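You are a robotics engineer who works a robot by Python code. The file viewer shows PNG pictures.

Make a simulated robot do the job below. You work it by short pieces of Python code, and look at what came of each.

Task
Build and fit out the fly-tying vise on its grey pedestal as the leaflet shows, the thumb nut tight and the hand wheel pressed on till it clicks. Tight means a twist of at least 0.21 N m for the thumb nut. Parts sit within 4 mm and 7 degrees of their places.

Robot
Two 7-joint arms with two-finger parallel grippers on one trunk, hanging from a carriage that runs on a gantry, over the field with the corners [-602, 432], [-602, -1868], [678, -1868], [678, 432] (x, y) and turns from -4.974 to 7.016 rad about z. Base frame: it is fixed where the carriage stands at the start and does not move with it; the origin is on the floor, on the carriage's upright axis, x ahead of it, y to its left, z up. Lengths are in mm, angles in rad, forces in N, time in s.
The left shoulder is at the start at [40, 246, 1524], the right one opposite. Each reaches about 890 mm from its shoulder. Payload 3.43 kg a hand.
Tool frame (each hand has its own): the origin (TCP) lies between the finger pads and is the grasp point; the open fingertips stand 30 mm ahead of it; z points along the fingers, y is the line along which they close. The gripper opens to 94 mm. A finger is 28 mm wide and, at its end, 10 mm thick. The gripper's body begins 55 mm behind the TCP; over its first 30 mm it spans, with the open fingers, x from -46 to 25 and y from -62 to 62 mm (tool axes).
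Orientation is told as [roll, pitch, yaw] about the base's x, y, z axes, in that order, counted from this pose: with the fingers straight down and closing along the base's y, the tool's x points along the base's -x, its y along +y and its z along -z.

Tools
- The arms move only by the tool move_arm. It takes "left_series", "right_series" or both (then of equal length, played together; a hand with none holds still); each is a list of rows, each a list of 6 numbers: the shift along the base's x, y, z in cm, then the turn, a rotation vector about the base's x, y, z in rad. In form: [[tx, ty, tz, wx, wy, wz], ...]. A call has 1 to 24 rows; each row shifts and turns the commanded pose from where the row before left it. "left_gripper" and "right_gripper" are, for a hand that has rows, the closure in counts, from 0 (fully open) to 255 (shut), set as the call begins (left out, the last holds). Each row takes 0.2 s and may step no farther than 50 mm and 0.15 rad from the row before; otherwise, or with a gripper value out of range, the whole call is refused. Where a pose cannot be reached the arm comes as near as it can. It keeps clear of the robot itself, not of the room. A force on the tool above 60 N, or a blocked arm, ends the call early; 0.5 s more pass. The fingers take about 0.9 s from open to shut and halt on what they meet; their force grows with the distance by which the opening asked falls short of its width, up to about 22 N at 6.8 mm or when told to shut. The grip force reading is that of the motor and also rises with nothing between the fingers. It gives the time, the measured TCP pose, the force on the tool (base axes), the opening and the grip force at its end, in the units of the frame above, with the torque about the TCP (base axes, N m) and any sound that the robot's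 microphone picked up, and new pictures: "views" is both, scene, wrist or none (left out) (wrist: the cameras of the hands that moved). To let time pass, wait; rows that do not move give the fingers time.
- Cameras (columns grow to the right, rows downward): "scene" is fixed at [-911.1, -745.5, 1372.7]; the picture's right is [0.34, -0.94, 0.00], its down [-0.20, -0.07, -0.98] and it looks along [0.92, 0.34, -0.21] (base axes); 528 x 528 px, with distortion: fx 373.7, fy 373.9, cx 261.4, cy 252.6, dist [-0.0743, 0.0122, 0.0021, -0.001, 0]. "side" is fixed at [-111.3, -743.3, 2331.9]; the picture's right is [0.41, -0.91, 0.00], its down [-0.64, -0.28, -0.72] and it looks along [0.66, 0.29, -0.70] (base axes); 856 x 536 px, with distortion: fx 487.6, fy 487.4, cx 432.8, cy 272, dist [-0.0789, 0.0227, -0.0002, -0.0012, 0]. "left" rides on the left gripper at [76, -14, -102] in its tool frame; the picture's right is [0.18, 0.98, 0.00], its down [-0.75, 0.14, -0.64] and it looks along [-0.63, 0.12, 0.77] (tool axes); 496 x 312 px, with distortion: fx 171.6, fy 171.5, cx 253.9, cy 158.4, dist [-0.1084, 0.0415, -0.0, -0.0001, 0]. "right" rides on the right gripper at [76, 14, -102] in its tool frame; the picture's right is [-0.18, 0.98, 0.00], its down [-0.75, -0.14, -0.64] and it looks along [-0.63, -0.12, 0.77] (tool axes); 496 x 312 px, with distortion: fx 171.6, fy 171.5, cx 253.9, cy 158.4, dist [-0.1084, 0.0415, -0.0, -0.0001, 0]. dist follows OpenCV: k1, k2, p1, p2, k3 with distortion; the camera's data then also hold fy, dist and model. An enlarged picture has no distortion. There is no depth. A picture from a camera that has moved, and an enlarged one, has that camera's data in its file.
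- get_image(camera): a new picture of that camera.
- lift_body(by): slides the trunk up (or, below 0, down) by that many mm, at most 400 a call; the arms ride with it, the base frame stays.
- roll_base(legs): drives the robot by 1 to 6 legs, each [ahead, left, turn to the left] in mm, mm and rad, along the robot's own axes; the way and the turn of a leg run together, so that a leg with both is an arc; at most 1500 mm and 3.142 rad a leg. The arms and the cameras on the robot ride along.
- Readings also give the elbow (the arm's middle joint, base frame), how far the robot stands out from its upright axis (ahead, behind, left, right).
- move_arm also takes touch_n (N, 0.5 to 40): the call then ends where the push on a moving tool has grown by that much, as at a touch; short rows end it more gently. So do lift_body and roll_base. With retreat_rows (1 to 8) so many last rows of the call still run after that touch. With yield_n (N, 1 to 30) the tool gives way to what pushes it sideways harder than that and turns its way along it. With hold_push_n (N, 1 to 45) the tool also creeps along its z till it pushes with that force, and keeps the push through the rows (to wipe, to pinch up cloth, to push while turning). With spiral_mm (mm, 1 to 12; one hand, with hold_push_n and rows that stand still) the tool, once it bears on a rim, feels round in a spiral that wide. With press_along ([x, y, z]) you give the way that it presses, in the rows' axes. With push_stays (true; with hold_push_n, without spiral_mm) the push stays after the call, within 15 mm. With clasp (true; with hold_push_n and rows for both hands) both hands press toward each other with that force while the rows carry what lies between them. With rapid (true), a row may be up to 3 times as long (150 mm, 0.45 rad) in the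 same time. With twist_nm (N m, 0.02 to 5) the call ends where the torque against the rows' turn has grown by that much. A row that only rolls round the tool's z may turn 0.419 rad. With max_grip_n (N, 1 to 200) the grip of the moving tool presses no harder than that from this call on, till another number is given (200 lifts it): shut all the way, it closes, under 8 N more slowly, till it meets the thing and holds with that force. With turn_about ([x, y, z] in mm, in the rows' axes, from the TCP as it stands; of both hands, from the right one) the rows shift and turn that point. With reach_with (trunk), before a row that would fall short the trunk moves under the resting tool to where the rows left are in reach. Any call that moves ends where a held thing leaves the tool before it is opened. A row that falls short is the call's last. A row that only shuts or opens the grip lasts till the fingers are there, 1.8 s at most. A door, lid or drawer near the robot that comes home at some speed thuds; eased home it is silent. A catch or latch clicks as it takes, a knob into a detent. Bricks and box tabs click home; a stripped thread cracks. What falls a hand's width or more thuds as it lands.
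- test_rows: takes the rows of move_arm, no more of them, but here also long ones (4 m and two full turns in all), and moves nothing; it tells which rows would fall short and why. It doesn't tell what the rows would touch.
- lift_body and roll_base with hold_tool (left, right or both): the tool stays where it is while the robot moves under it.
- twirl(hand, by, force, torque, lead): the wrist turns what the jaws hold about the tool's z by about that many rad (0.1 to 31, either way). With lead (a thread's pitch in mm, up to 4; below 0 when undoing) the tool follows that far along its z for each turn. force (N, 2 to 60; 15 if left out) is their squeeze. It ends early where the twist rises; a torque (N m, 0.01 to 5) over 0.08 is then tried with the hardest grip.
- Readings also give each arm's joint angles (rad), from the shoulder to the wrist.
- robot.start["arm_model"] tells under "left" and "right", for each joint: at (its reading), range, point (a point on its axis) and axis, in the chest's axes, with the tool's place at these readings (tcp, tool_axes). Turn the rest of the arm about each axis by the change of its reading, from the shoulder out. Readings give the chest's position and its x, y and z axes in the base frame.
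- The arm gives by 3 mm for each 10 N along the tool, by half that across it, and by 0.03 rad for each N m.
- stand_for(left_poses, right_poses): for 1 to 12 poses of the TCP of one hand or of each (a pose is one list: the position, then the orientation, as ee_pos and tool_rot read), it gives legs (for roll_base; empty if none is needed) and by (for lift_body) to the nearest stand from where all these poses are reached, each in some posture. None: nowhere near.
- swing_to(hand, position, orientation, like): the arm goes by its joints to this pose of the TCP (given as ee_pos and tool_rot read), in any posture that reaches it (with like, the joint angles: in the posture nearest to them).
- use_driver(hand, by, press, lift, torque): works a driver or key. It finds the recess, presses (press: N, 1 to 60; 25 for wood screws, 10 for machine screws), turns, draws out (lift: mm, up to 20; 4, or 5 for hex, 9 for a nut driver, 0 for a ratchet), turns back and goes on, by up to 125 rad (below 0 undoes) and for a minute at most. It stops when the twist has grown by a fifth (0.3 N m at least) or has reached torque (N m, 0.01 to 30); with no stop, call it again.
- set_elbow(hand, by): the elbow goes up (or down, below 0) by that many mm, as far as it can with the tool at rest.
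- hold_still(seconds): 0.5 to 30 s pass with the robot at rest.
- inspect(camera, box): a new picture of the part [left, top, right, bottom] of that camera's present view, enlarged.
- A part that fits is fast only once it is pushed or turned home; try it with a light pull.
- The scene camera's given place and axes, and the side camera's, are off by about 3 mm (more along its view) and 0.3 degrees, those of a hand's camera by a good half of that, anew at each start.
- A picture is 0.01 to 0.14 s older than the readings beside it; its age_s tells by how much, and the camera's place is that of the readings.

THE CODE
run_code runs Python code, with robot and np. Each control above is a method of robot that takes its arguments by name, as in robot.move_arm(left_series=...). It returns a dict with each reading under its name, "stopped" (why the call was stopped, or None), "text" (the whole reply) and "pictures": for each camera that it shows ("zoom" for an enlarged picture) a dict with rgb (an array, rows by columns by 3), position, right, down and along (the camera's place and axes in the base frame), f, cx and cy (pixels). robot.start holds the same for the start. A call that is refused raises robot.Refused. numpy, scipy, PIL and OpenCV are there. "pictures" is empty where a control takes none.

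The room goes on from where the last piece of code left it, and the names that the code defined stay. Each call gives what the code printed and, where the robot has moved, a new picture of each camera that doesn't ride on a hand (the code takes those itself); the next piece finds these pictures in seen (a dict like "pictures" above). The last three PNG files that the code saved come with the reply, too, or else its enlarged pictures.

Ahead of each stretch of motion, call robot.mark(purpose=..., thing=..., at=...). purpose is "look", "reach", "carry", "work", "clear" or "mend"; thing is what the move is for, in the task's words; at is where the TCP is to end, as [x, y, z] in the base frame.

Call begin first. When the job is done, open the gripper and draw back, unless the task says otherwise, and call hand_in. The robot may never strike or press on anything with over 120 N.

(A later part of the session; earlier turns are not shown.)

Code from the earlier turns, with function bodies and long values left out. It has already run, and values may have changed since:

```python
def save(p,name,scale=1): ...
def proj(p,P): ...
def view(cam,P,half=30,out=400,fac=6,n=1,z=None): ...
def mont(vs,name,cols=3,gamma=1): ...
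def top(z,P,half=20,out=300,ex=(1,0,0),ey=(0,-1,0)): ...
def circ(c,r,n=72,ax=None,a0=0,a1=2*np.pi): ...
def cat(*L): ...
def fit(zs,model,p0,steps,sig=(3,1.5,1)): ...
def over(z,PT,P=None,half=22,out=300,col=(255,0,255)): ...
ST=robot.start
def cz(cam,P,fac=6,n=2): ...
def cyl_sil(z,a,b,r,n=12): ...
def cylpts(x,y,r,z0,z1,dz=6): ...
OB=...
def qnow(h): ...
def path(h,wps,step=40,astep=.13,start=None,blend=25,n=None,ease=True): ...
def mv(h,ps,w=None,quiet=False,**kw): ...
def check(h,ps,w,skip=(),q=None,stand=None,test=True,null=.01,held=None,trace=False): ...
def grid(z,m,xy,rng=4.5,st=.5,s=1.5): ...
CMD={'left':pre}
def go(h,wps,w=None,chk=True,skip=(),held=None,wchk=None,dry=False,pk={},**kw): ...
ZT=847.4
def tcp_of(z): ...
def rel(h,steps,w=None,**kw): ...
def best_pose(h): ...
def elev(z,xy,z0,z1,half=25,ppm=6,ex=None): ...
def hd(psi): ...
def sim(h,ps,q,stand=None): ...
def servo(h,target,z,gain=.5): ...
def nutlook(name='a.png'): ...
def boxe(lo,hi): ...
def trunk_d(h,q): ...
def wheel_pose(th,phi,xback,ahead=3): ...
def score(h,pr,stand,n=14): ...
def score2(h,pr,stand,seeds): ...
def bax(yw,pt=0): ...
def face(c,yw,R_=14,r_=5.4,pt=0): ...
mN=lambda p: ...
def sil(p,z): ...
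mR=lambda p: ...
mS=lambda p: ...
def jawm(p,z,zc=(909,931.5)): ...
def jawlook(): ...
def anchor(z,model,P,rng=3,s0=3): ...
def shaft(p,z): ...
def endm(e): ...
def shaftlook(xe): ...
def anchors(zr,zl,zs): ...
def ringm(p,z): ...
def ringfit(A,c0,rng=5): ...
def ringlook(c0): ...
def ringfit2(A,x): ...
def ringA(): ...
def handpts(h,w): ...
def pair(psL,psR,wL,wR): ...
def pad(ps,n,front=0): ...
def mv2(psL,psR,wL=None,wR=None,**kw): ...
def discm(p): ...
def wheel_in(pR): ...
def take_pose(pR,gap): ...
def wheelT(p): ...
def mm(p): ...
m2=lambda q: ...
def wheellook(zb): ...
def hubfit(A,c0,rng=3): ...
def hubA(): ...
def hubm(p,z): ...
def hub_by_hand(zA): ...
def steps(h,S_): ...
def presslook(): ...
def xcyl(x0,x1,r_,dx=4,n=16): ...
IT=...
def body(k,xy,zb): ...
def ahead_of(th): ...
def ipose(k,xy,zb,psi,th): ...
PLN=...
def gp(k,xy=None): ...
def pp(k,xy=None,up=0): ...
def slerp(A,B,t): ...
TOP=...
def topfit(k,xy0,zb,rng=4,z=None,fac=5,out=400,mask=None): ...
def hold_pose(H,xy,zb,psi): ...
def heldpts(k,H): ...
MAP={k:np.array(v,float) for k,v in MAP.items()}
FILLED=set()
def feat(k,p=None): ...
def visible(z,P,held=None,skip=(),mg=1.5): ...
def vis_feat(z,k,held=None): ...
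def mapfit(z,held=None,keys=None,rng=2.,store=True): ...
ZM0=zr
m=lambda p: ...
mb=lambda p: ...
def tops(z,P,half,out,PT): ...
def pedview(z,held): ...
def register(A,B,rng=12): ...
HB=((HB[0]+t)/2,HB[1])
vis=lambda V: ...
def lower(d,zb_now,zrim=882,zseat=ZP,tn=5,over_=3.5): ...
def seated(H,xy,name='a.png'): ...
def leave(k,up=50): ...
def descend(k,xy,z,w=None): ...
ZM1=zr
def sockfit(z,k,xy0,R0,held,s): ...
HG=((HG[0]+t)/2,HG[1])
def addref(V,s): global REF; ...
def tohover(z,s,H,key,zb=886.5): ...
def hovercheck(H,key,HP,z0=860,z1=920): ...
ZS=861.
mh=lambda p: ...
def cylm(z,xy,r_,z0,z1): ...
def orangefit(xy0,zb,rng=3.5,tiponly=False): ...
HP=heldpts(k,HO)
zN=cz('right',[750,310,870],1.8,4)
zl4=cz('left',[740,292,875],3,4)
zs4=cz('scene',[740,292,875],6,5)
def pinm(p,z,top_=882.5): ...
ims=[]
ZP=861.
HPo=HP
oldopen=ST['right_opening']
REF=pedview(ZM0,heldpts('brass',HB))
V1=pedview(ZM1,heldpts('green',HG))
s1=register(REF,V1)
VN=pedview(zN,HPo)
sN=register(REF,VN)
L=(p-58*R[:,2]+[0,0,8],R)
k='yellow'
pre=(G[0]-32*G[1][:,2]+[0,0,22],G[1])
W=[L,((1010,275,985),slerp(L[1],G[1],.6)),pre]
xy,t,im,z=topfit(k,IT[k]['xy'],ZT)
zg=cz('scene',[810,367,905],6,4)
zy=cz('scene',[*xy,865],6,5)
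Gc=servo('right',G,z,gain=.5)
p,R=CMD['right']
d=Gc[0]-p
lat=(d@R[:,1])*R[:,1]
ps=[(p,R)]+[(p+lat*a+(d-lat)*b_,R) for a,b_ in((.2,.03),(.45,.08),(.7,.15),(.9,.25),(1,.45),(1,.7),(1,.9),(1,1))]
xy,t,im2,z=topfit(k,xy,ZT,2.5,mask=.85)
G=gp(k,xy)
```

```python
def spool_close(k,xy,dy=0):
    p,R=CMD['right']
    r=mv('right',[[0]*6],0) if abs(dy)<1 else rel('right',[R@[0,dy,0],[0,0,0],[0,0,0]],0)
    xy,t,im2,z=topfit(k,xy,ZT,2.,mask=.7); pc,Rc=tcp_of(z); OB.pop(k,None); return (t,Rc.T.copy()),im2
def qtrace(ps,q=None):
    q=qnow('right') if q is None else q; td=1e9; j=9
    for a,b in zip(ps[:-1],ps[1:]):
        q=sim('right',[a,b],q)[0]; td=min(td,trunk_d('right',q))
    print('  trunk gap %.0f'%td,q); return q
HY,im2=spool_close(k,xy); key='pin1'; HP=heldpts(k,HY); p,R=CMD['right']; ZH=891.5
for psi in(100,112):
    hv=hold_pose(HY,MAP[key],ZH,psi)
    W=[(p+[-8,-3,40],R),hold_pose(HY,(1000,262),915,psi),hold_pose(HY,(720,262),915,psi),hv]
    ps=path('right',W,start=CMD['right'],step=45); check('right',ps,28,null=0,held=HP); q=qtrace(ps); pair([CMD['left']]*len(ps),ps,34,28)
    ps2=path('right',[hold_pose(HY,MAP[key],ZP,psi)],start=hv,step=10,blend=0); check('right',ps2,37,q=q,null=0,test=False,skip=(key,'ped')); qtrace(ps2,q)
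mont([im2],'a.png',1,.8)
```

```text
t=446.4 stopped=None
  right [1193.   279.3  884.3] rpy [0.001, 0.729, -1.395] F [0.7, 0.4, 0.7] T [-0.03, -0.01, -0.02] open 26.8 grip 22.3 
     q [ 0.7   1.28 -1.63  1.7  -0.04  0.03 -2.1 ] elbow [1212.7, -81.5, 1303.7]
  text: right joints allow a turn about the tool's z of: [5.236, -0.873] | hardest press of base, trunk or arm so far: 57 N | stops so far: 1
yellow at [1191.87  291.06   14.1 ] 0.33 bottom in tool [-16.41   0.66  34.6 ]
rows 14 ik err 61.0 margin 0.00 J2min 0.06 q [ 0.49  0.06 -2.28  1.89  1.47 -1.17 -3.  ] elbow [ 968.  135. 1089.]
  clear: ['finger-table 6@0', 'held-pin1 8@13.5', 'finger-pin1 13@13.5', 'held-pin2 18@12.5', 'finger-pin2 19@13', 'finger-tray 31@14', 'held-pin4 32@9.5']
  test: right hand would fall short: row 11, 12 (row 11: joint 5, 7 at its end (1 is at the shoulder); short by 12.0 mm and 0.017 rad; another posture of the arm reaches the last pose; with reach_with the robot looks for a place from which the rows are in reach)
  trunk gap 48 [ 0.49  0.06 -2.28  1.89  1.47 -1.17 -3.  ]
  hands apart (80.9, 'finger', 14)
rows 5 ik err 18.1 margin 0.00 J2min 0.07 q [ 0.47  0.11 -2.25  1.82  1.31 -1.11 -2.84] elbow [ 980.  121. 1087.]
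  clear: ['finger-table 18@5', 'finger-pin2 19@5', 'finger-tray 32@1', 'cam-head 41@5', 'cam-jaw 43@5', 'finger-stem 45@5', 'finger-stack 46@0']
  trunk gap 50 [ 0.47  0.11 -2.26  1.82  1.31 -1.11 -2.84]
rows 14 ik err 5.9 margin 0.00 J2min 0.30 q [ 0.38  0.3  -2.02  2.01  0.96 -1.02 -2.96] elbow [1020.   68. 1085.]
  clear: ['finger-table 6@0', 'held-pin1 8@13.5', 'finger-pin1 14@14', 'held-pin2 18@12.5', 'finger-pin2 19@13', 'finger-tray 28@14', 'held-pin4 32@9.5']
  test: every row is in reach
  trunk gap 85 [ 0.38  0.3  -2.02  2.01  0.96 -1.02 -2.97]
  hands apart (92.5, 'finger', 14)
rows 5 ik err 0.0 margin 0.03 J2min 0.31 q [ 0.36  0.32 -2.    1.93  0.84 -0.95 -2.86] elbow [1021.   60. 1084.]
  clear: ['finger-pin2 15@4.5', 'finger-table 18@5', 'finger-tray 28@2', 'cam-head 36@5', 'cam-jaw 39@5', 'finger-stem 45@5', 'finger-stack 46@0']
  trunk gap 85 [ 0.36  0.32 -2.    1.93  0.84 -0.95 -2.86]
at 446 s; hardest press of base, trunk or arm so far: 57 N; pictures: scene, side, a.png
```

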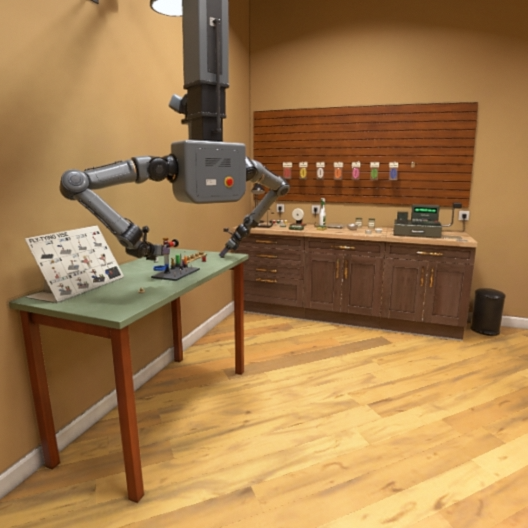

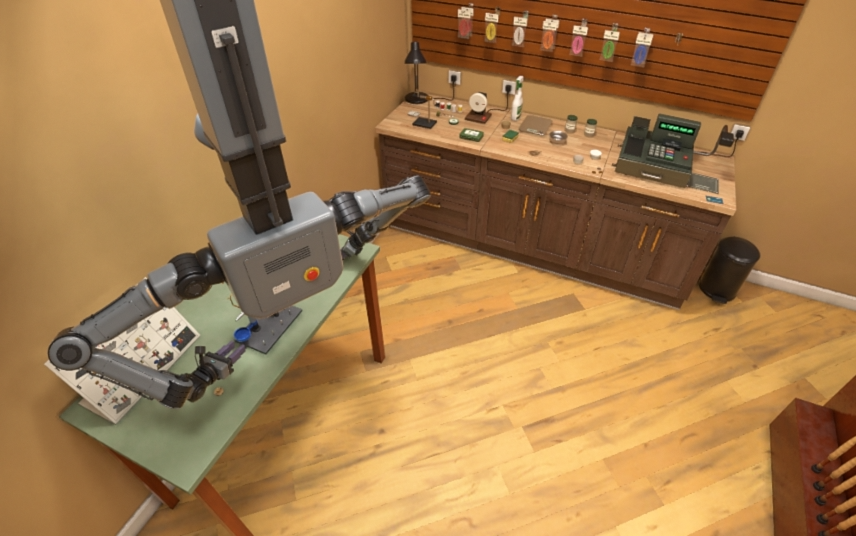

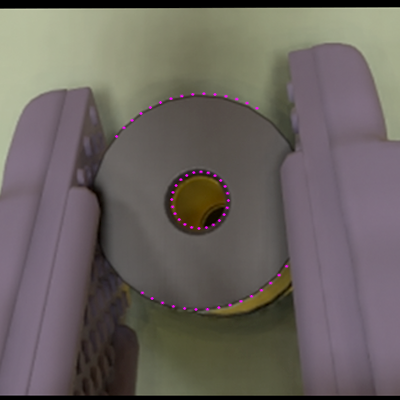

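```python
for k_ in('yellow','red','white','purple'): TOP[k_]=(30.8,13.9,4.15)
xy,t,im2,z=topfit(k,xy,ZT,2.,mask=.7); pc,Rc=tcp_of(z); HY=(t,Rc.T.copy()); HP=heldpts(k,HY)
for psi in(122,132):
    hv=hold_pose(HY,MAP[key],ZH,psi)
    W=[(p+[-8,-3,40],R),hold_pose(HY,(1000,265),912,115),hold_pose(HY,(720,268),912,psi),hold_pose(HY,MAP[key]+[12,-4],903,psi),hv]
    ps=path('right',W,start=CMD['right'],step=45,blend=15); check('right',ps,28,null=0,held=HP); q=qtrace(ps)
    ps2=path('right',[hold_pose(HY,MAP[key],ZP,psi)],start=hv,step=10,blend=0); check('right',ps2,37,q=q,null=0,test=False,skip=(key,'ped'))
mont([im2],'a.png',1,.8)
```

```text
yellow at [1191.63  290.93   14.11] 0.35 bottom in tool [-16.48   0.41  34.54]
rows 14 ik err 0.0 margin 0.12 J2min 0.43 q [ 0.32  0.43 -1.83  2.06  0.51 -0.96 -2.87] elbow [1045.   36. 1092.]
  clear: ['finger-table 6@0', 'held-pin1 10@13.5', 'finger-pin1 14@14', 'held-pin2 20@12.5', 'finger-pin2 23@12.5', 'finger-tray 25@14', 'held-pin3 27@11']
  test: every row is in reach
  trunk gap 103 [ 0.32  0.43 -1.83  2.06  0.51 -0.96 -2.87]
rows 5 ik err 0.0 margin 0.13 J2min 0.42 q [ 0.31  0.42 -1.83  1.98  0.47 -0.88 -2.83] elbow [1042.   32. 1090.]
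  clear: ['finger-pin2 12@5', 'finger-table 18@5', 'finger-tray 24@2', 'cam-head 32@5', 'cam-jaw 35@5', 'body-head 45@0', 'finger-stem 45@5']
rows 14 ik err 0.0 margin 0.20 J2min 0.47 q [ 0.44  0.47 -1.8   2.08  0.13 -0.91 -2.64] elbow [1074.   58. 1110.]
  clear: ['finger-table 6@0', 'held-pin1 10@13.5', 'finger-pin1 14@14', 'held-pin2 20@12.5', 'finger-tray 22@14', 'finger-pin2 23@12.5', 'held-pin4 27@9.5']
  test: every row is in reach
  trunk gap 107 [ 0.44  0.47 -1.8   2.08  0.13 -0.91 -2.64]
rows 5 ik err 0.0 margin 0.35 J2min 0.46 q [ 0.43  0.46 -1.82  1.99  0.16 -0.83 -2.65] elbow [1069.   57. 1107.]
  clear: ['finger-pin2 11@5', 'finger-table 18@5', 'finger-tray 20@2', 'cam-head 27@5', 'cam-jaw 31@5', 'body-head 36@0', 'body-vwheel 39@0']
at 446 s; hardest press of base, trunk or arm so far: 57 N; pictures: scene, side, a.png
```

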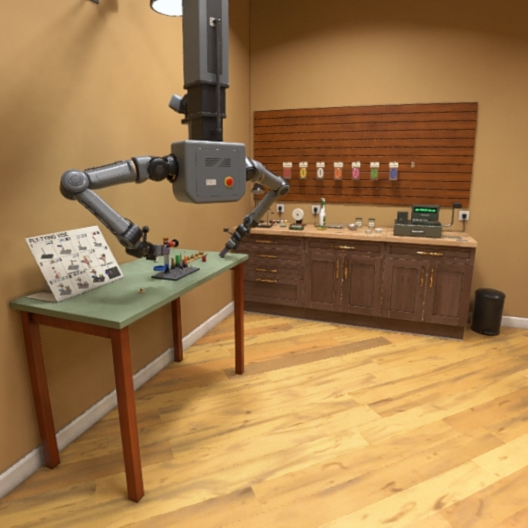

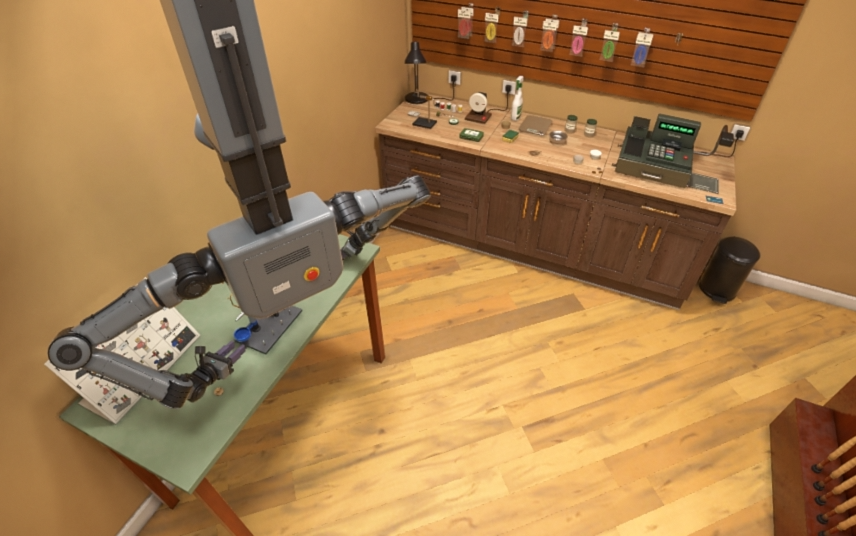

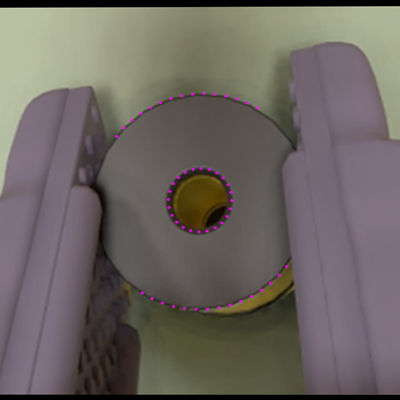

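```python
psi=127; ZH=892.; hv=hold_pose(HY,MAP[key],ZH,psi)
W=[(p+[-8,-3,40],R),hold_pose(HY,(1000,265),912,115),hold_pose(HY,(720,268),912,psi),hold_pose(HY,MAP[key]+[12,-4],903,psi),hv]
robot.mark(purpose='carry',thing='yellow spool',at=[float(a) for a in hold_pose(HY,MAP[key],ZP,psi)[0]])
r=go('right',W,held=HP,pk=dict(step=45,blend=15))
def pincheck(H,key,HP):
    zr=cz('right',[*(MAP[key]+[0,12]),865],1.7,4); V=pedview(zr,HP); s=register(REF,V); pc,Rc=tcp_of(zr); b=pc+Rc@H[0]; d=MAP[key]+s-b[:2]; print('shift',s,'bottom',b,'to go',d)
    zl=cz('left',[*MAP[key],888],6,3); zs=cz('scene',[*MAP[key],888],6,5)
    for z in(zl,zs):
        a=MAP[key]-z['position'][:2]; a/=np.linalg.norm(a); rr=np.array([a[1],-a[0]]); print('  ',z['cam'],'right =',rr,'part should show at %+.1f mm'%(-d@rr))
    F=cat(*[pinm(MAP[k_]+s,zr,884) for k_ in('pin1','pin2','pin3','pin4') if k_!=key and k_ not in FILLED],circ([*(MAP[key]+s),ZP],3,12)) 
    mont([elev(zl,MAP[key],860,920,25,8),elev(zs,MAP[key],860,920,25,8),tops(zr,[*(MAP[key]+[10,12]),ZP],75,560,F)],'a.png',3,.8); return d,b,zr,V,s
d,b,zr,V,s=pincheck(HY,key,HP)
```

```text
rows 14 ik err 0.0 margin 0.20 J2min 0.45 q [ 0.38  0.45 -1.82  2.08  0.31 -0.94 -2.75] elbow [1062.   47. 1101.]
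  clear: ['finger-table 6@0', 'held-pin1 10@13.5', 'finger-pin1 14@14', 'held-pin2 20@12.5', 'finger-pin2 23@12.5', 'finger-tray 24@14', 'held-pin3 27@11']
  test: every row is in reach
t=449.7 stopped=None
  right [655.  283.  932.6] rpy [0.004, 0.731, -0.923] F [0.1, -0.2, -0.3] T [-0.01, -0.02, -0.02] open 26.8 grip 21.8 
     q [ 0.41  0.45 -1.85  2.08  0.34 -0.95 -2.73] elbow [1060.7, 50.4, 1107.9]
  text: right joints allow a turn about the tool's z of: [4.538, -1.396] | hardest press of base, trunk or arm so far: 57 N | stops so far: 1
  off [ 0.79 -1.63  3.89] rot mrad [ 0.38 -1.55 -2.33]
  reg ncc 0.45, drop at 1 mm: x 0.18 y 0.13
shift [-1.17 -2.24] bottom [649.39 292.18 894.18] to go [-2.52 -0.88]
   left right = [ 0.11 -0.99] part should show at -0.6 mm
   scene right = [ 0.55 -0.83] part should show at +0.7 mm
at 450 s; hardest press of base, trunk or arm so far: 57 N; pictures: scene, side, a.png
```

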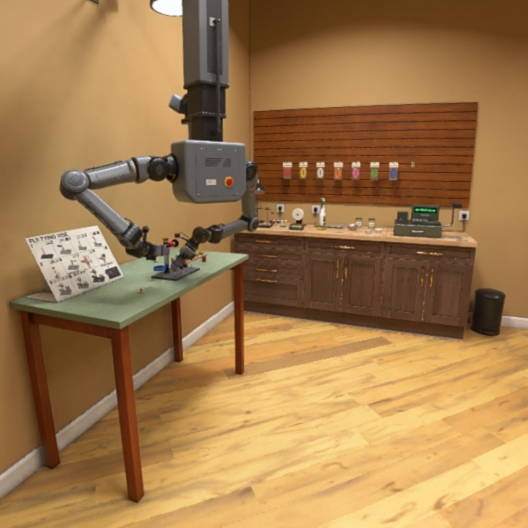

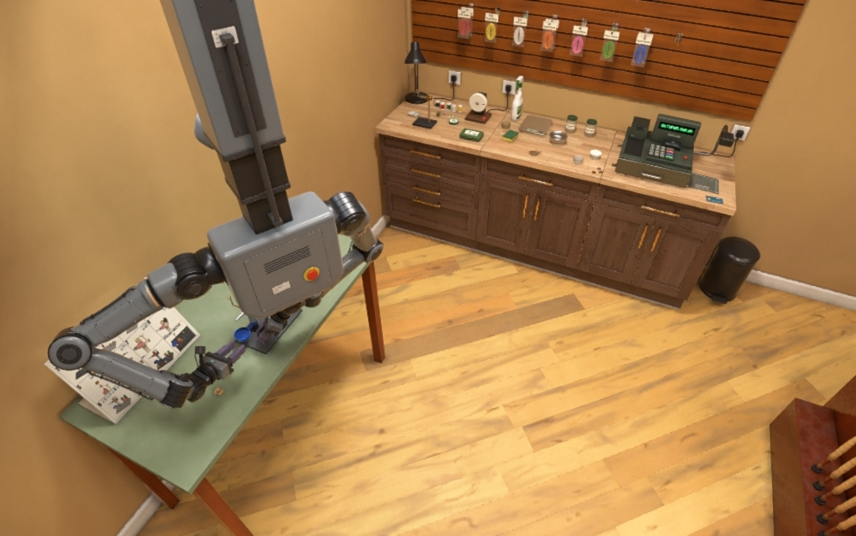

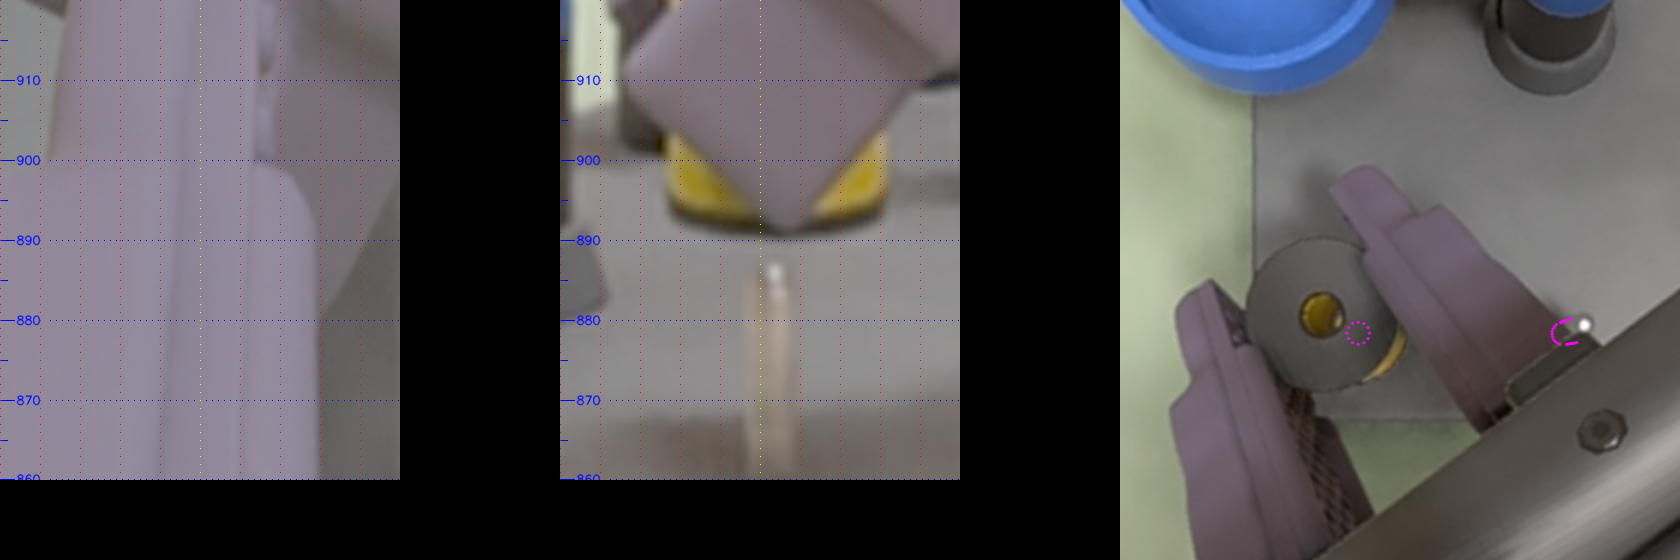

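```python
def bore(H,key,s,name='b.png'):
    z=cz('right',[*MAP[key],900],6,4); pc,Rc=tcp_of(z); b=pc+Rc@H[0]
    F=cat(circ(b,3.5,24),circ([*(MAP[key]+s),887],1,10))
    im=tops(z,[*(MAP[key]+s),887],10,500,F); save((255*(im/255.)**.6).astype(np.uint8),name)
bore(HY,key,s)
```

```text
at 450 s; hardest press of base, trunk or arm so far: 57 N; pictures: b.png
```

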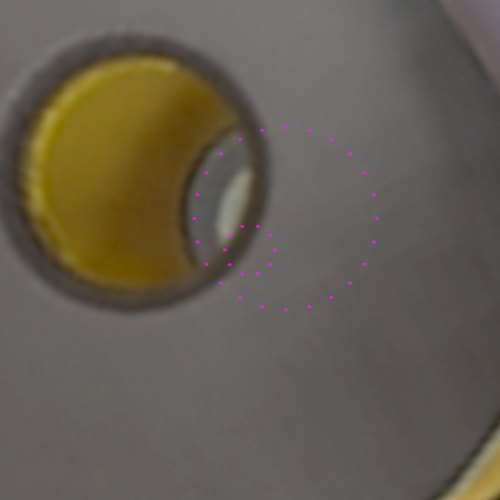

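```python
def lowerpin(d,zb_now,tn=4):
    gap=zb_now-887; st_=[[d[0]*.55,d[1]*.55,-gap*.3],[d[0]*.45,d[1]*.45,-gap*.35],[0,0,-gap*.25]]; done=gap*.9
    st_+=[[0,0,-1.]]*6; done+=6; rest=zb_now-ZP-done-3; st_+=[[0,0,-rest*f] for f in(.12,.22,.3,.24,.12)]; st_+=[[0,0,-.9]]*8
    return rel('right',st_,touch_n=tn)
def pinseated(H,key):
    p,R=best_pose('right'); b=p+R@H[0]; print('bottom now',b); xy=MAP[key]
    zs=cz('scene',[*xy,875],6,4); zr=cz('right',[*xy,885],4,2)
    mont([elev(zs,xy,850,910,30,7),top(zr,[*xy,892],25,420)],'a.png',2,.8); return b
r=lowerpin((-2.5,-.8),894); b=pinseated(HY,key)
```

```text
t=451.8 stopped=stopped in row 8 (right hand): the force on the tool changed by as much as was asked; the commanded pose now lies on the row's line, as far along as the tool got
  right [652.4 283.4 920.3] rpy [0.008, 0.728, -0.922] F [2.0, 0.9, 0.0] T [0.01, -0.1, -0.02] open 26.8 grip 21.9 
     q [ 0.41  0.44 -1.86  2.05  0.34 -0.93 -2.73] elbow [1060.1, 50.6, 1099.9]
  text: right joints allow a turn about the tool's z of: [4.363, -1.396] | hardest press of base, trunk or arm so far: 57 N | stops so far: 1 | stopped in row 8 (right hand): the force on the tool changed by as much as was asked; the commanded pose now lies on the row's line, as far along as the tool got
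bottom now [647.54 292.84 882.92]
at 452 s; hardest press of base, trunk or arm so far: 57 N; pictures: scene, side, a.png
```

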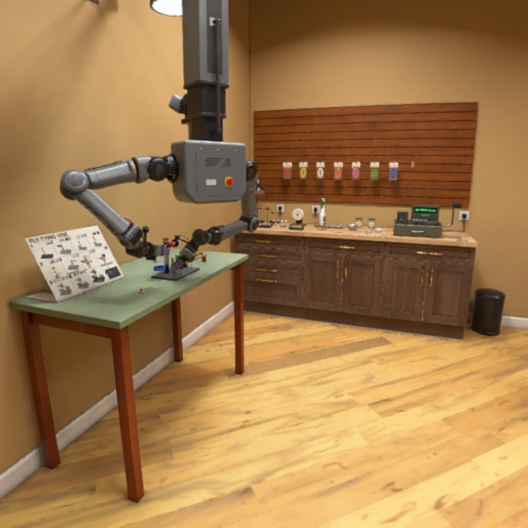

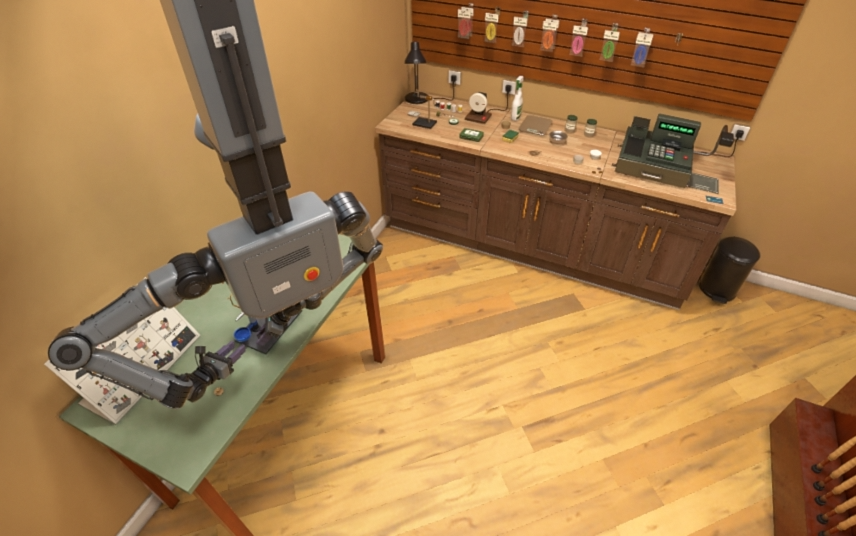

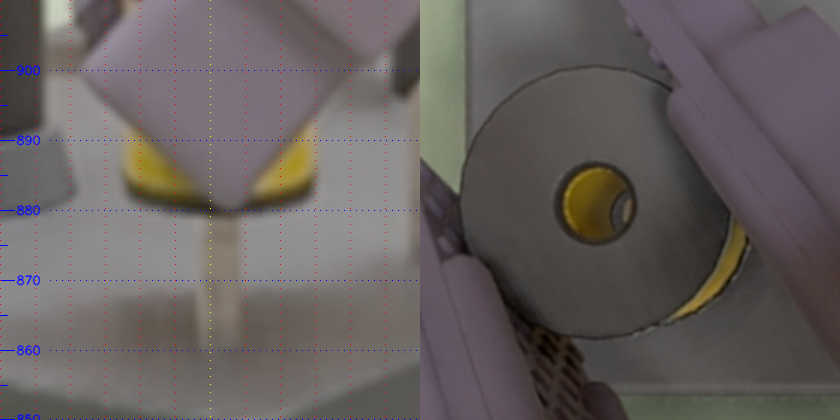

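```python
r=rel('right',[[.7,.4,-.7],[0,0,-1.2],[0,0,-2],[0,0,-3.5],[0,0,-4.5],[0,0,-4],[0,0,-2.5]]+[[0,0,-.9]]*9,touch_n=6); b=pinseated(HY,key)
```

```text
t=455.2 stopped=stopped in row 15 (right hand): the force on the tool changed by as much as was asked; the commanded pose now lies on the row's line, as far along as the tool got
  right [652.8 284.6 898.4] rpy [0.005, 0.731, -0.925] F [2.2, 0.6, 0.7] T [0.02, 0.02, -0.01] open 26.8 grip 22.3 
     q [ 0.4   0.43 -1.86  1.98  0.34 -0.87 -2.72] elbow [1055.1, 51.0, 1101.5]
  text: right joints allow a turn about the tool's z of: [4.538, -1.222] | hardest press of base, trunk or arm so far: 57 N | stops so far: 1 | stopped in row 15 (right hand): the force on the tool changed by as much as was asked; the commanded pose now lies on the row's line, as far along as the tool got
bottom now [647.61 293.16 861.22]
at 455 s; hardest press of base, trunk or arm so far: 57 N; pictures: scene, side, a.png
```

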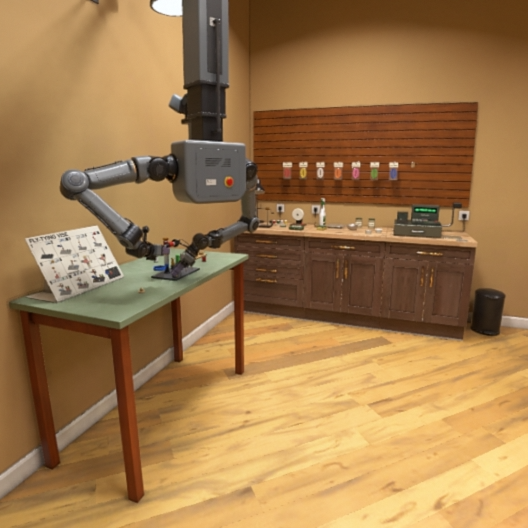

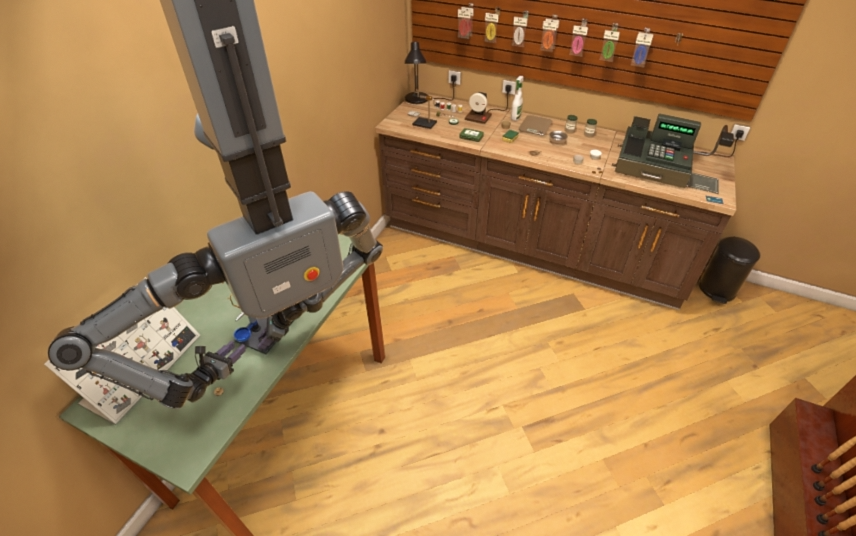

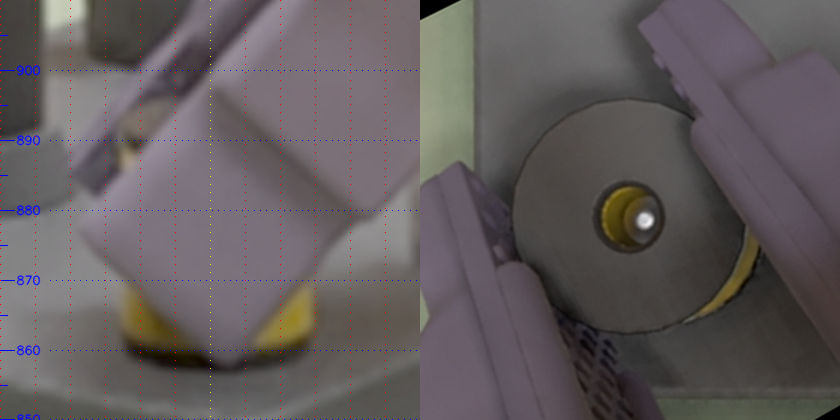

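```python
def next_spool(done,key,k,via,psi_pick,w=38):
    p,R=CMD['right']; L=(p-45*R[:,2]+[0,0,14],R)
    robot.mark(purpose='clear',thing=done+' spool',at=[float(a) for a in L[0]])
    OB[done]=body(done,MAP[key],ZP); FILLED.add(key); OB.pop(key,None)
    PLN[k]=(42,psi_pick,PLN[k][2]); G=gp(k); pre=(G[0]-32*G[1][:,2]+[0,0,22],G[1])
    W=[L]+[(np.array(v,float),slerp(R,G[1],(i+1)/(len(via)+1))) for i,v in enumerate(via)]+[pre]
    ps=go('right',W,dry=True,wchk=w,pk=dict(blend=18,step=45)); q=qtrace(ps)
    check('right',path('right',[G],start=pre,step=12),41,q=q,null=0,test=False,skip=(k,))
    return W,G
W,G=next_spool('yellow','pin1','red',[(900,255,965)],115)
```

```text
rows 12 ik err 0.0 margin 0.16 J2min 0.47 q [ 0.84  1.24 -1.7   1.98 -0.18 -0.13 -2.2 ] elbow [1220.  -58. 1303.]
  clear: ['finger-yellow 4@0', 'finger-ped 8@0', 'finger-pin2 11@0', 'finger-table 18@0', 'finger-red 23@11.5', 'finger-tray 25@0', 'cam-head 30@0']
  test: every row is in reach
  trunk gap 104 [ 0.84  1.24 -1.7   1.98 -0.18 -0.13 -2.2 ]
rows 6 ik err 0.0 margin 0.54 J2min 1.11 q [ 0.8   1.11 -1.72  1.83 -0.12 -0.12 -2.22] elbow [1213.  -27. 1270.]
  clear: ['finger-table 4@6', 'body-table 49@6', 'finger-rack 52@6', 'finger-purple 105@6', 'body-rack 115@6', 'wrist-table 120@6']
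at 455 s; hardest press of base, trunk or arm so far: 57 N; pictures: scene, side
```

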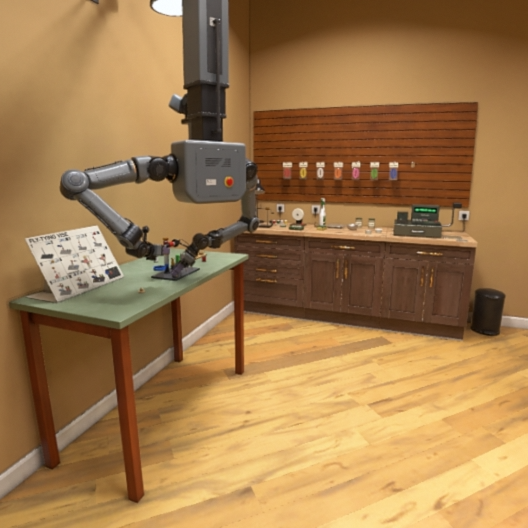

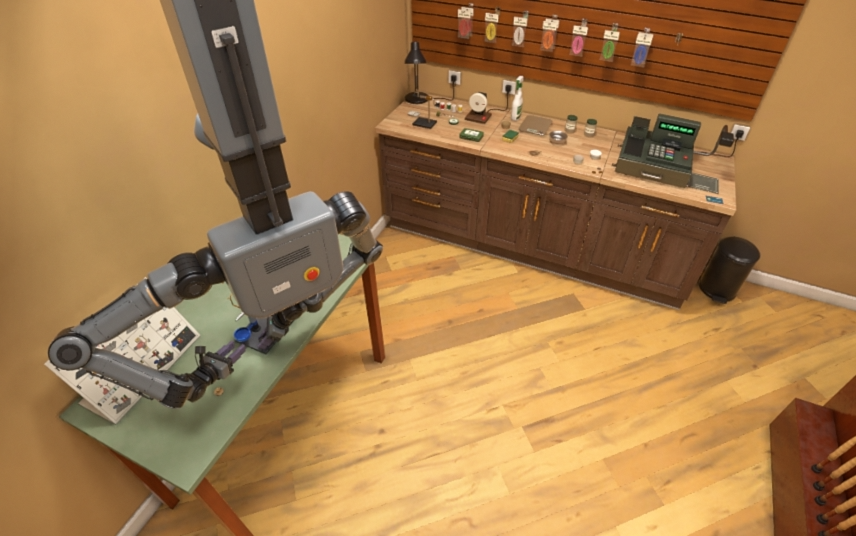

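```python
def fetch(k,W,G):
    r=mv('right',[[0]*6],38)
    robot.mark(purpose='reach',thing=k+' spool',at=[float(a) for a in G[0]])
    r=go('right',W,chk=False,pk=dict(blend=18,step=45)); assert not r['stopped']
    xy,t,im,z=topfit(k,IT[k]['xy'],ZT); assert abs(t[1])<7 and np.linalg.norm(xy-IT[k]['xy'])<6
    r=descend(k,xy,z,42)
    xy,t,im2,z=topfit(k,xy,ZT,2.5,mask=.85); G=gp(k,xy); print('want',G[1].T@(np.array([*xy,ZT])-G[0]))
    zs=cz('scene',[730,293,875],6,4); mont([im,im2,view(None,[730,293,885],90,400,z=zs)],'a.png',3,.8); return xy,t
xy,t=fetch('red',W,G)
```

```text
t=456.5 stopped=None
  right [652.3 283.1 897.8] rpy [0.005, 0.731, -0.925] F [0.8, 0.2, 0.2] T [0.03, 0.0, 0.0] open 38.0 grip 0.1 
     q [ 0.4   0.43 -1.86  1.98  0.34 -0.87 -2.72] elbow [1055.1, 51.0, 1101.5]
  text: right joints allow a turn about the tool's z of: [4.538, -1.222] | hardest press of base, trunk or arm so far: 57 N | stops so far: 1
t=459.3 stopped=None
  right [1063.   314.1  931.1] rpy [-0.009, 0.73, -1.139] F [0.1, 0.1, -0.2] T [0.0, -0.01, 0.0] open 38.0 grip 0.1 
     q [ 0.83  1.24 -1.68  1.97 -0.19 -0.12 -2.2 ] elbow [1216.9, -61.3, 1302.8]
  text: right joints allow a turn about the tool's z of: [5.236, -0.873] | hardest press of base, trunk or arm so far: 57 N | stops so far: 1
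  off [-2.22 -1.07  1.25] rot mrad [-5.57  4.8   1.48]
red at [1051.22  346.92   14.23] 0.37 bottom in tool [-29.18   1.57  85.27]
  pose - cmd [-0.79 -0.84  0.75]
rows 5 ik err 0.0 margin 0.54 J2min 1.10 q [ 0.78  1.1  -1.7   1.82 -0.13 -0.12 -2.22] elbow [1211.  -27. 1268.]
  clear: ['finger-table 4@5', 'body-table 49@5', 'finger-rack 49@5', 'finger-purple 103@5', 'body-rack 113@5', 'wrist-table 120@5']
  test: every row is in reach
t=460.8 stopped=None
  right [1054.1  335.6  883.5] rpy [-0.009, 0.73, -1.139] F [0.4, -0.5, -0.7] T [-0.03, 0.05, 0.01] open 42.2 grip 0.1 
     q [ 0.77  1.1  -1.69  1.82 -0.14 -0.12 -2.22] elbow [1211.0, -26.2, 1266.6]
  text: right joints allow a turn about the tool's z of: [5.411, -0.873] | hardest press of base, trunk or arm so far: 57 N | stops so far: 1
  off [-1.51 -1.39 -0.46] rot mrad [-5.57  4.8   1.48]
red at [1050.92  346.35   14.11] 0.32 bottom in tool [-16.35   1.71  35.35]
want [-16.15   0.    34.79]
at 461 s; hardest press of base, trunk or arm so far: 57 N; pictures: scene, side, a.png
```

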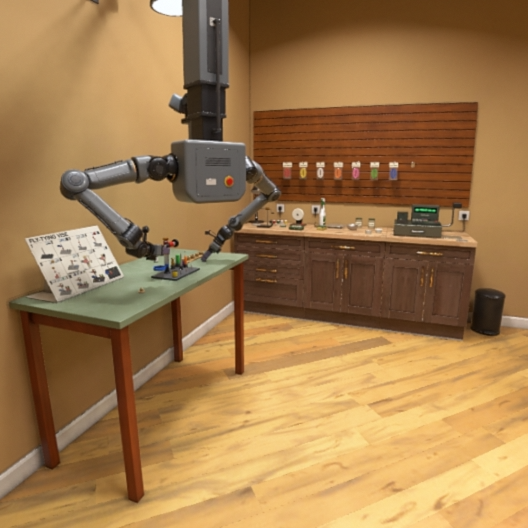

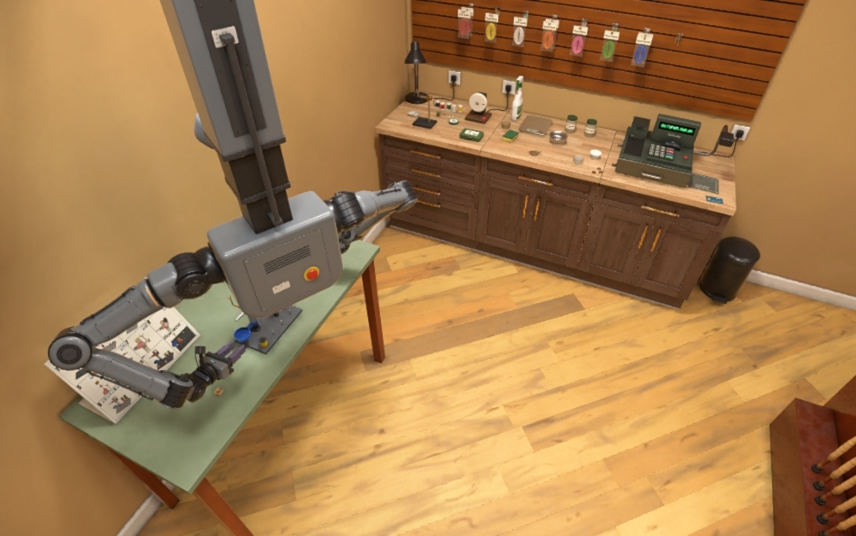

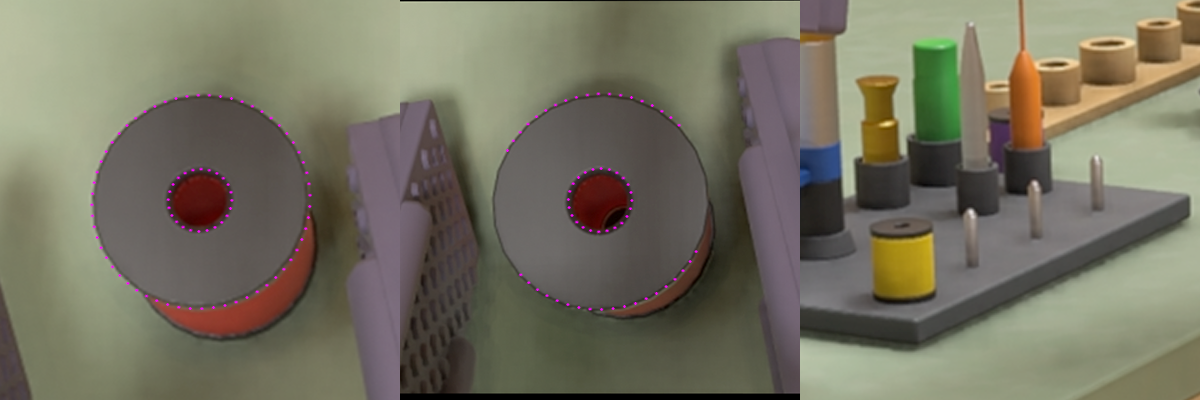

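```python
k='red'; key='pin2'; HR,im2=spool_close(k,xy,t[1]-.4); HP=heldpts(k,HR); p,R=CMD['right']
def spoolW(H,key,psi,via):
    p,R=CMD['right']; psi0=PLN[k][1]
    return [(p+[-4,-4,40],R)]+[hold_pose(H,v[:2],v[2],psi0+(psi-psi0)*(i+1)/len(via)) for i,v in enumerate(via)]+[hold_pose(H,MAP[key]+[14,-8],903,psi),hold_pose(H,MAP[key],ZH,psi)]
for psi in(112,122):
    W=spoolW(HR,key,psi,[(900,272,912)]); ps=path('right',W,start=CMD['right'],step=45,blend=15); check('right',ps,28,null=0,held=HP); q=qtrace(ps)
    ps2=path('right',[hold_pose(HR,MAP[key],ZP,psi)],start=W[-1],step=10,blend=0); check('right',ps2,37,q=q,null=0,test=False,skip=(key,'ped'))
mont([im2],'a.png',1,.8)
```

```text
t=461.8 stopped=None
  right [1054.3  337.8  883.6] rpy [0.002, 0.73, -1.133] F [0.0, 0.0, -0.9] T [-0.02, 0.0, 0.0] open 25.6 grip 22.1 
     q [ 0.77  1.1  -1.69  1.82 -0.14 -0.13 -2.22] elbow [1211.6, -26.8, 1268.6]
  text: right joints allow a turn about the tool's z of: [5.411, -0.873] | hardest press of base, trunk or arm so far: 57 N | stops so far: 1
red at [1050.58  345.78   14.32] 0.33 bottom in tool [-16.58   0.53  34.16]
rows 11 ik err 0.0 margin 0.08 J2min 0.51 q [ 0.33  0.51 -1.87  2.11  0.73 -0.95 -2.91] elbow [1066.   19. 1104.]
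  clear: ['finger-table 4@0', 'held-pin2 10@10.5', 'finger-pin2 14@11', 'held-pin3 17@9.5', 'finger-yellow 19@11', 'finger-pin3 20@9.5', 'held-pin4 21@8']
  test: every row is in reach
  trunk gap 115 [ 0.33  0.51 -1.87  2.11  0.73 -0.95 -2.91]
rows 5 ik err 0.0 margin 0.09 J2min 0.50 q [ 0.32  0.5  -1.86  2.02  0.66 -0.88 -2.83] elbow [1064.   17. 1102.]
  clear: ['finger-yellow 8@4.5', 'finger-pin3 15@4.5', 'finger-table 18@5', 'cam-vwheel 27@5', 'cam-head 35@5', 'cam-jaw 37@5', 'finger-stack 41@0']
rows 10 ik err 0.0 margin 0.23 J2min 0.58 q [ 0.44  0.58 -1.84  2.14  0.35 -0.9  -2.69] elbow [1099.   33. 1126.]
  clear: ['finger-table 4@0', 'held-pin2 10@9.5', 'finger-pin2 14@10', 'held-pin3 17@8.5', 'finger-pin3 20@8.5', 'held-pin4 20@7', 'finger-yellow 21@10']
  test: every row is in reach
  trunk gap 115 [ 0.44  0.58 -1.84  2.14  0.35 -0.9  -2.69]
rows 5 ik err 0.0 margin 0.31 J2min 0.56 q [ 0.42  0.56 -1.85  2.04  0.35 -0.83 -2.67] elbow [1093.   32. 1121.]
  clear: ['finger-yellow 6@4.5', 'finger-pin3 12@5', 'finger-table 18@5', 'cam-vwheel 23@5', 'cam-head 32@5', 'cam-jaw 34@5', 'finger-stack 37@0']
at 462 s; hardest press of base, trunk or arm so far: 57 N; pictures: scene, side, a.png
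```

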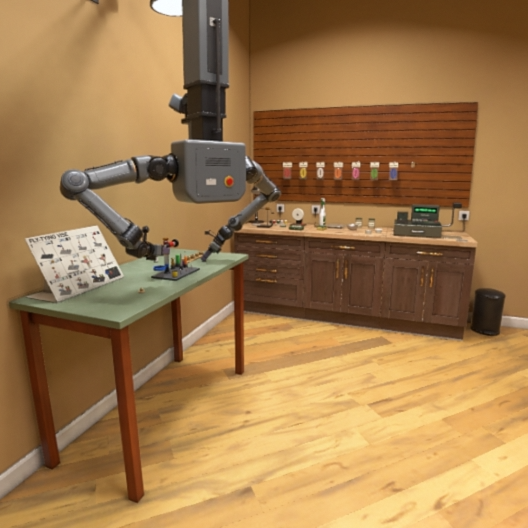

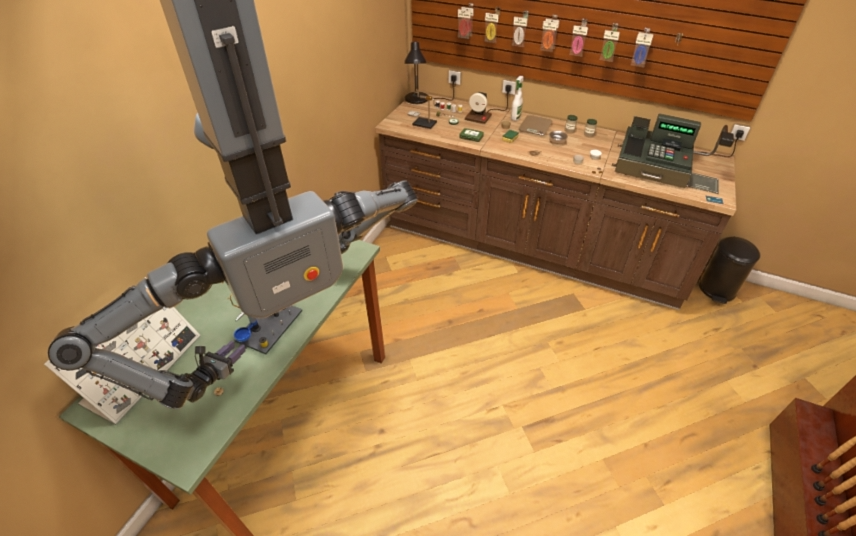

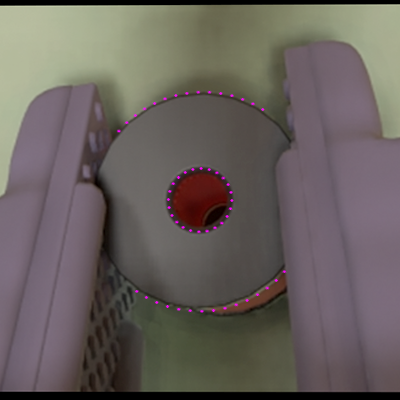

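```python
psi=117; W=spoolW(HR,key,psi,[(900,272,912)])
robot.mark(purpose='carry',thing='red spool',at=[float(a) for a in hold_pose(HR,MAP[key],ZP,psi)[0]])
r=go('right',W,held=HP,pk=dict(step=42,blend=15)); d,b,zr,V,s=pincheck(HR,key,HP)
```

```text
rows 11 ik err 0.0 margin 0.20 J2min 0.55 q [ 0.39  0.55 -1.86  2.13  0.54 -0.93 -2.79] elbow [1084.   26. 1115.]
  clear: ['finger-table 4@0', 'held-pin2 10@10.5', 'finger-pin2 13@11', 'held-pin3 17@9.5', 'finger-pin3 20@9.5', 'held-pin4 21@8', 'finger-yellow 21@11']
  test: every row is in reach
t=464.5 stopped=None
  right [704.  284.4 928.8] rpy [0.0, 0.729, -1.097] F [0.6, -0.2, -0.2] T [-0.03, -0.01, 0.03] open 25.6 grip 22.4 
     q [ 0.39  0.54 -1.87  2.12  0.55 -0.94 -2.79] elbow [1080.1, 31.2, 1114.1]
  text: right joints allow a turn about the tool's z of: [5.585, -1.047] | hardest press of base, trunk or arm so far: 57 N | stops so far: 1
  off [-3.2   0.55  0.3 ] rot mrad [-2.21  0.18  1.26]
  reg ncc 0.45, drop at 1 mm: x 0.15 y 0.09
shift [-0.24 -0.25] bottom [700.1  294.62 891.13] to go [ 2.62 -1.45]
   left right = [ 0.09 -1.  ] part should show at -1.7 mm
   scene right = [ 0.54 -0.84] part should show at -2.6 mm
at 464 s; hardest press of base, trunk or arm so far: 57 N; pictures: scene, side, a.png
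```

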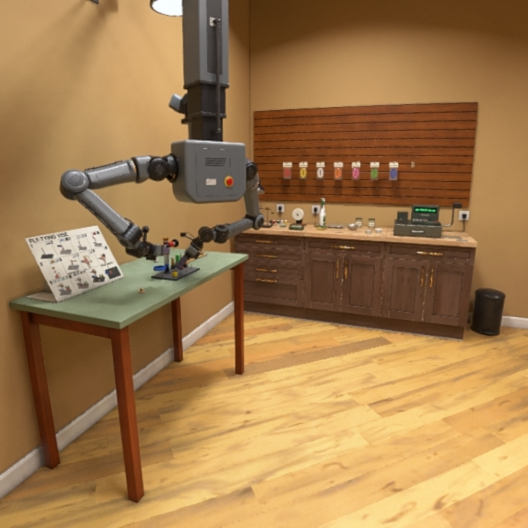

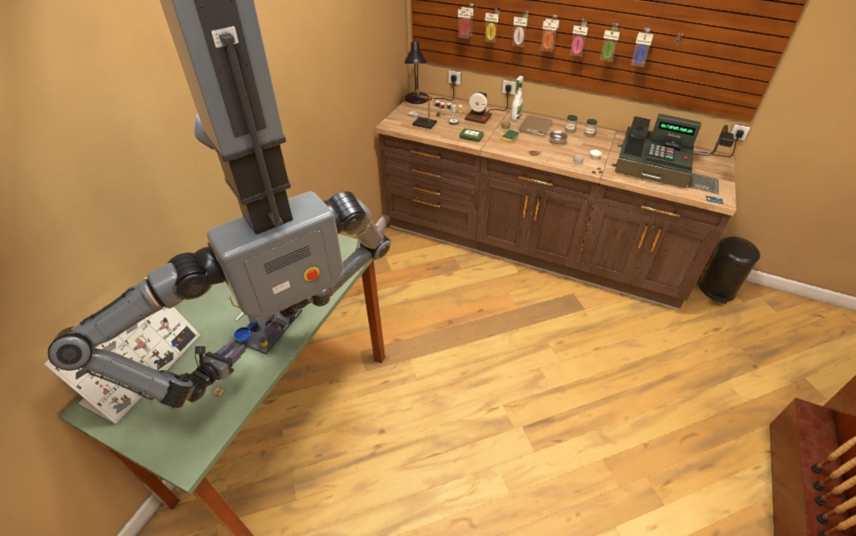

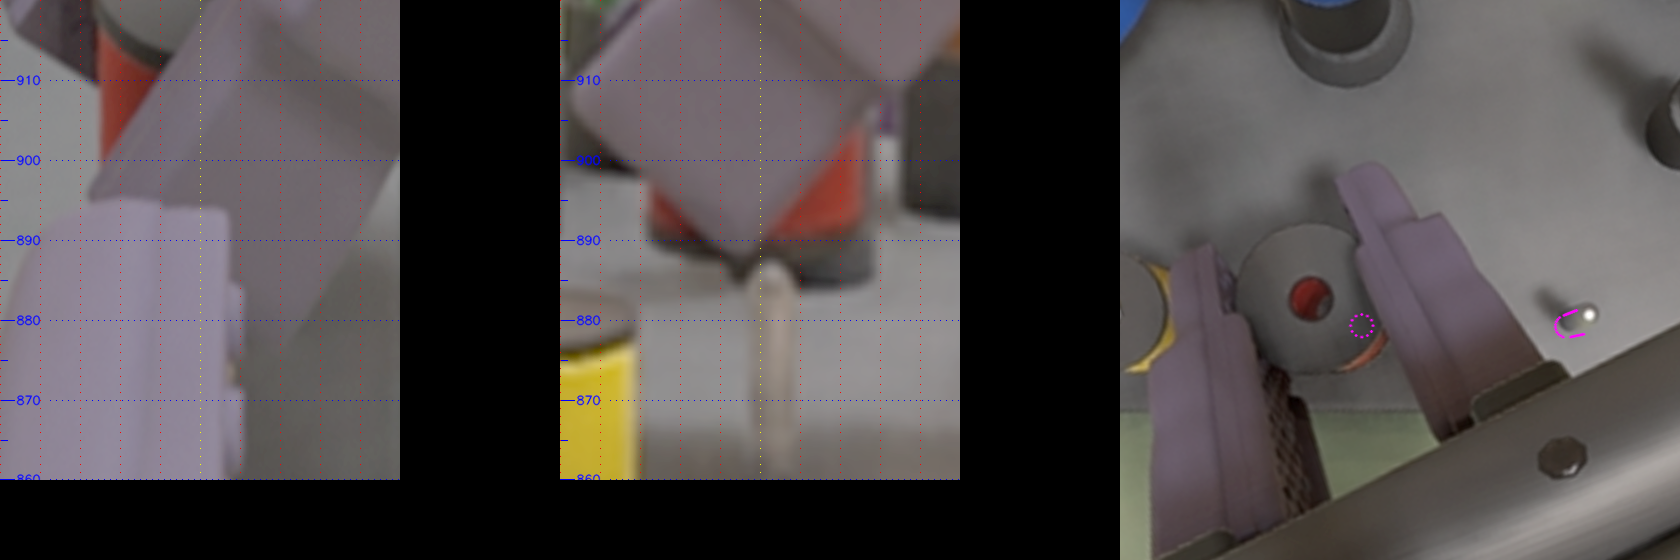

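```python
def pin_anchor(kn,key,H):
    z=cz('right',[*MAP[kn],873],5,4); pc,Rc=tcp_of(z); b=pc+Rc@H[0]
    def m(p):
        a=np.arctan2(*(z['position'][:2]-np.array(p[:2]))[::-1])
        return cat(pinm(p,z,883),circ([p[0],p[1],883.5],3,10,a0=a+2.0,a1=a+4.3))
    p=grid(z,m,MAP[kn],2.5,.25,2); p,sc=fit(z,m,p,[.15,.15],sig=(2,1.3)); s_=p-MAP[kn]; d=MAP[key]+s_-b[:2]; print(kn,'shift',s_,'%.2f'%sc,'to go',d,'bottom z %.1f'%b[2])
    im=over(z,m(p),half=14,out=400); save((255*(im/255.)**.6).astype(np.uint8),'b.png'); return d
d2=pin_anchor('pin3',key,HR)
```

```text
pin3 shift [-0.52  1.14] 0.24 to go [ 2.34 -0.06] bottom z 891.1
at 464 s; hardest press of base, trunk or arm so far: 57 N; pictures: b.png
```

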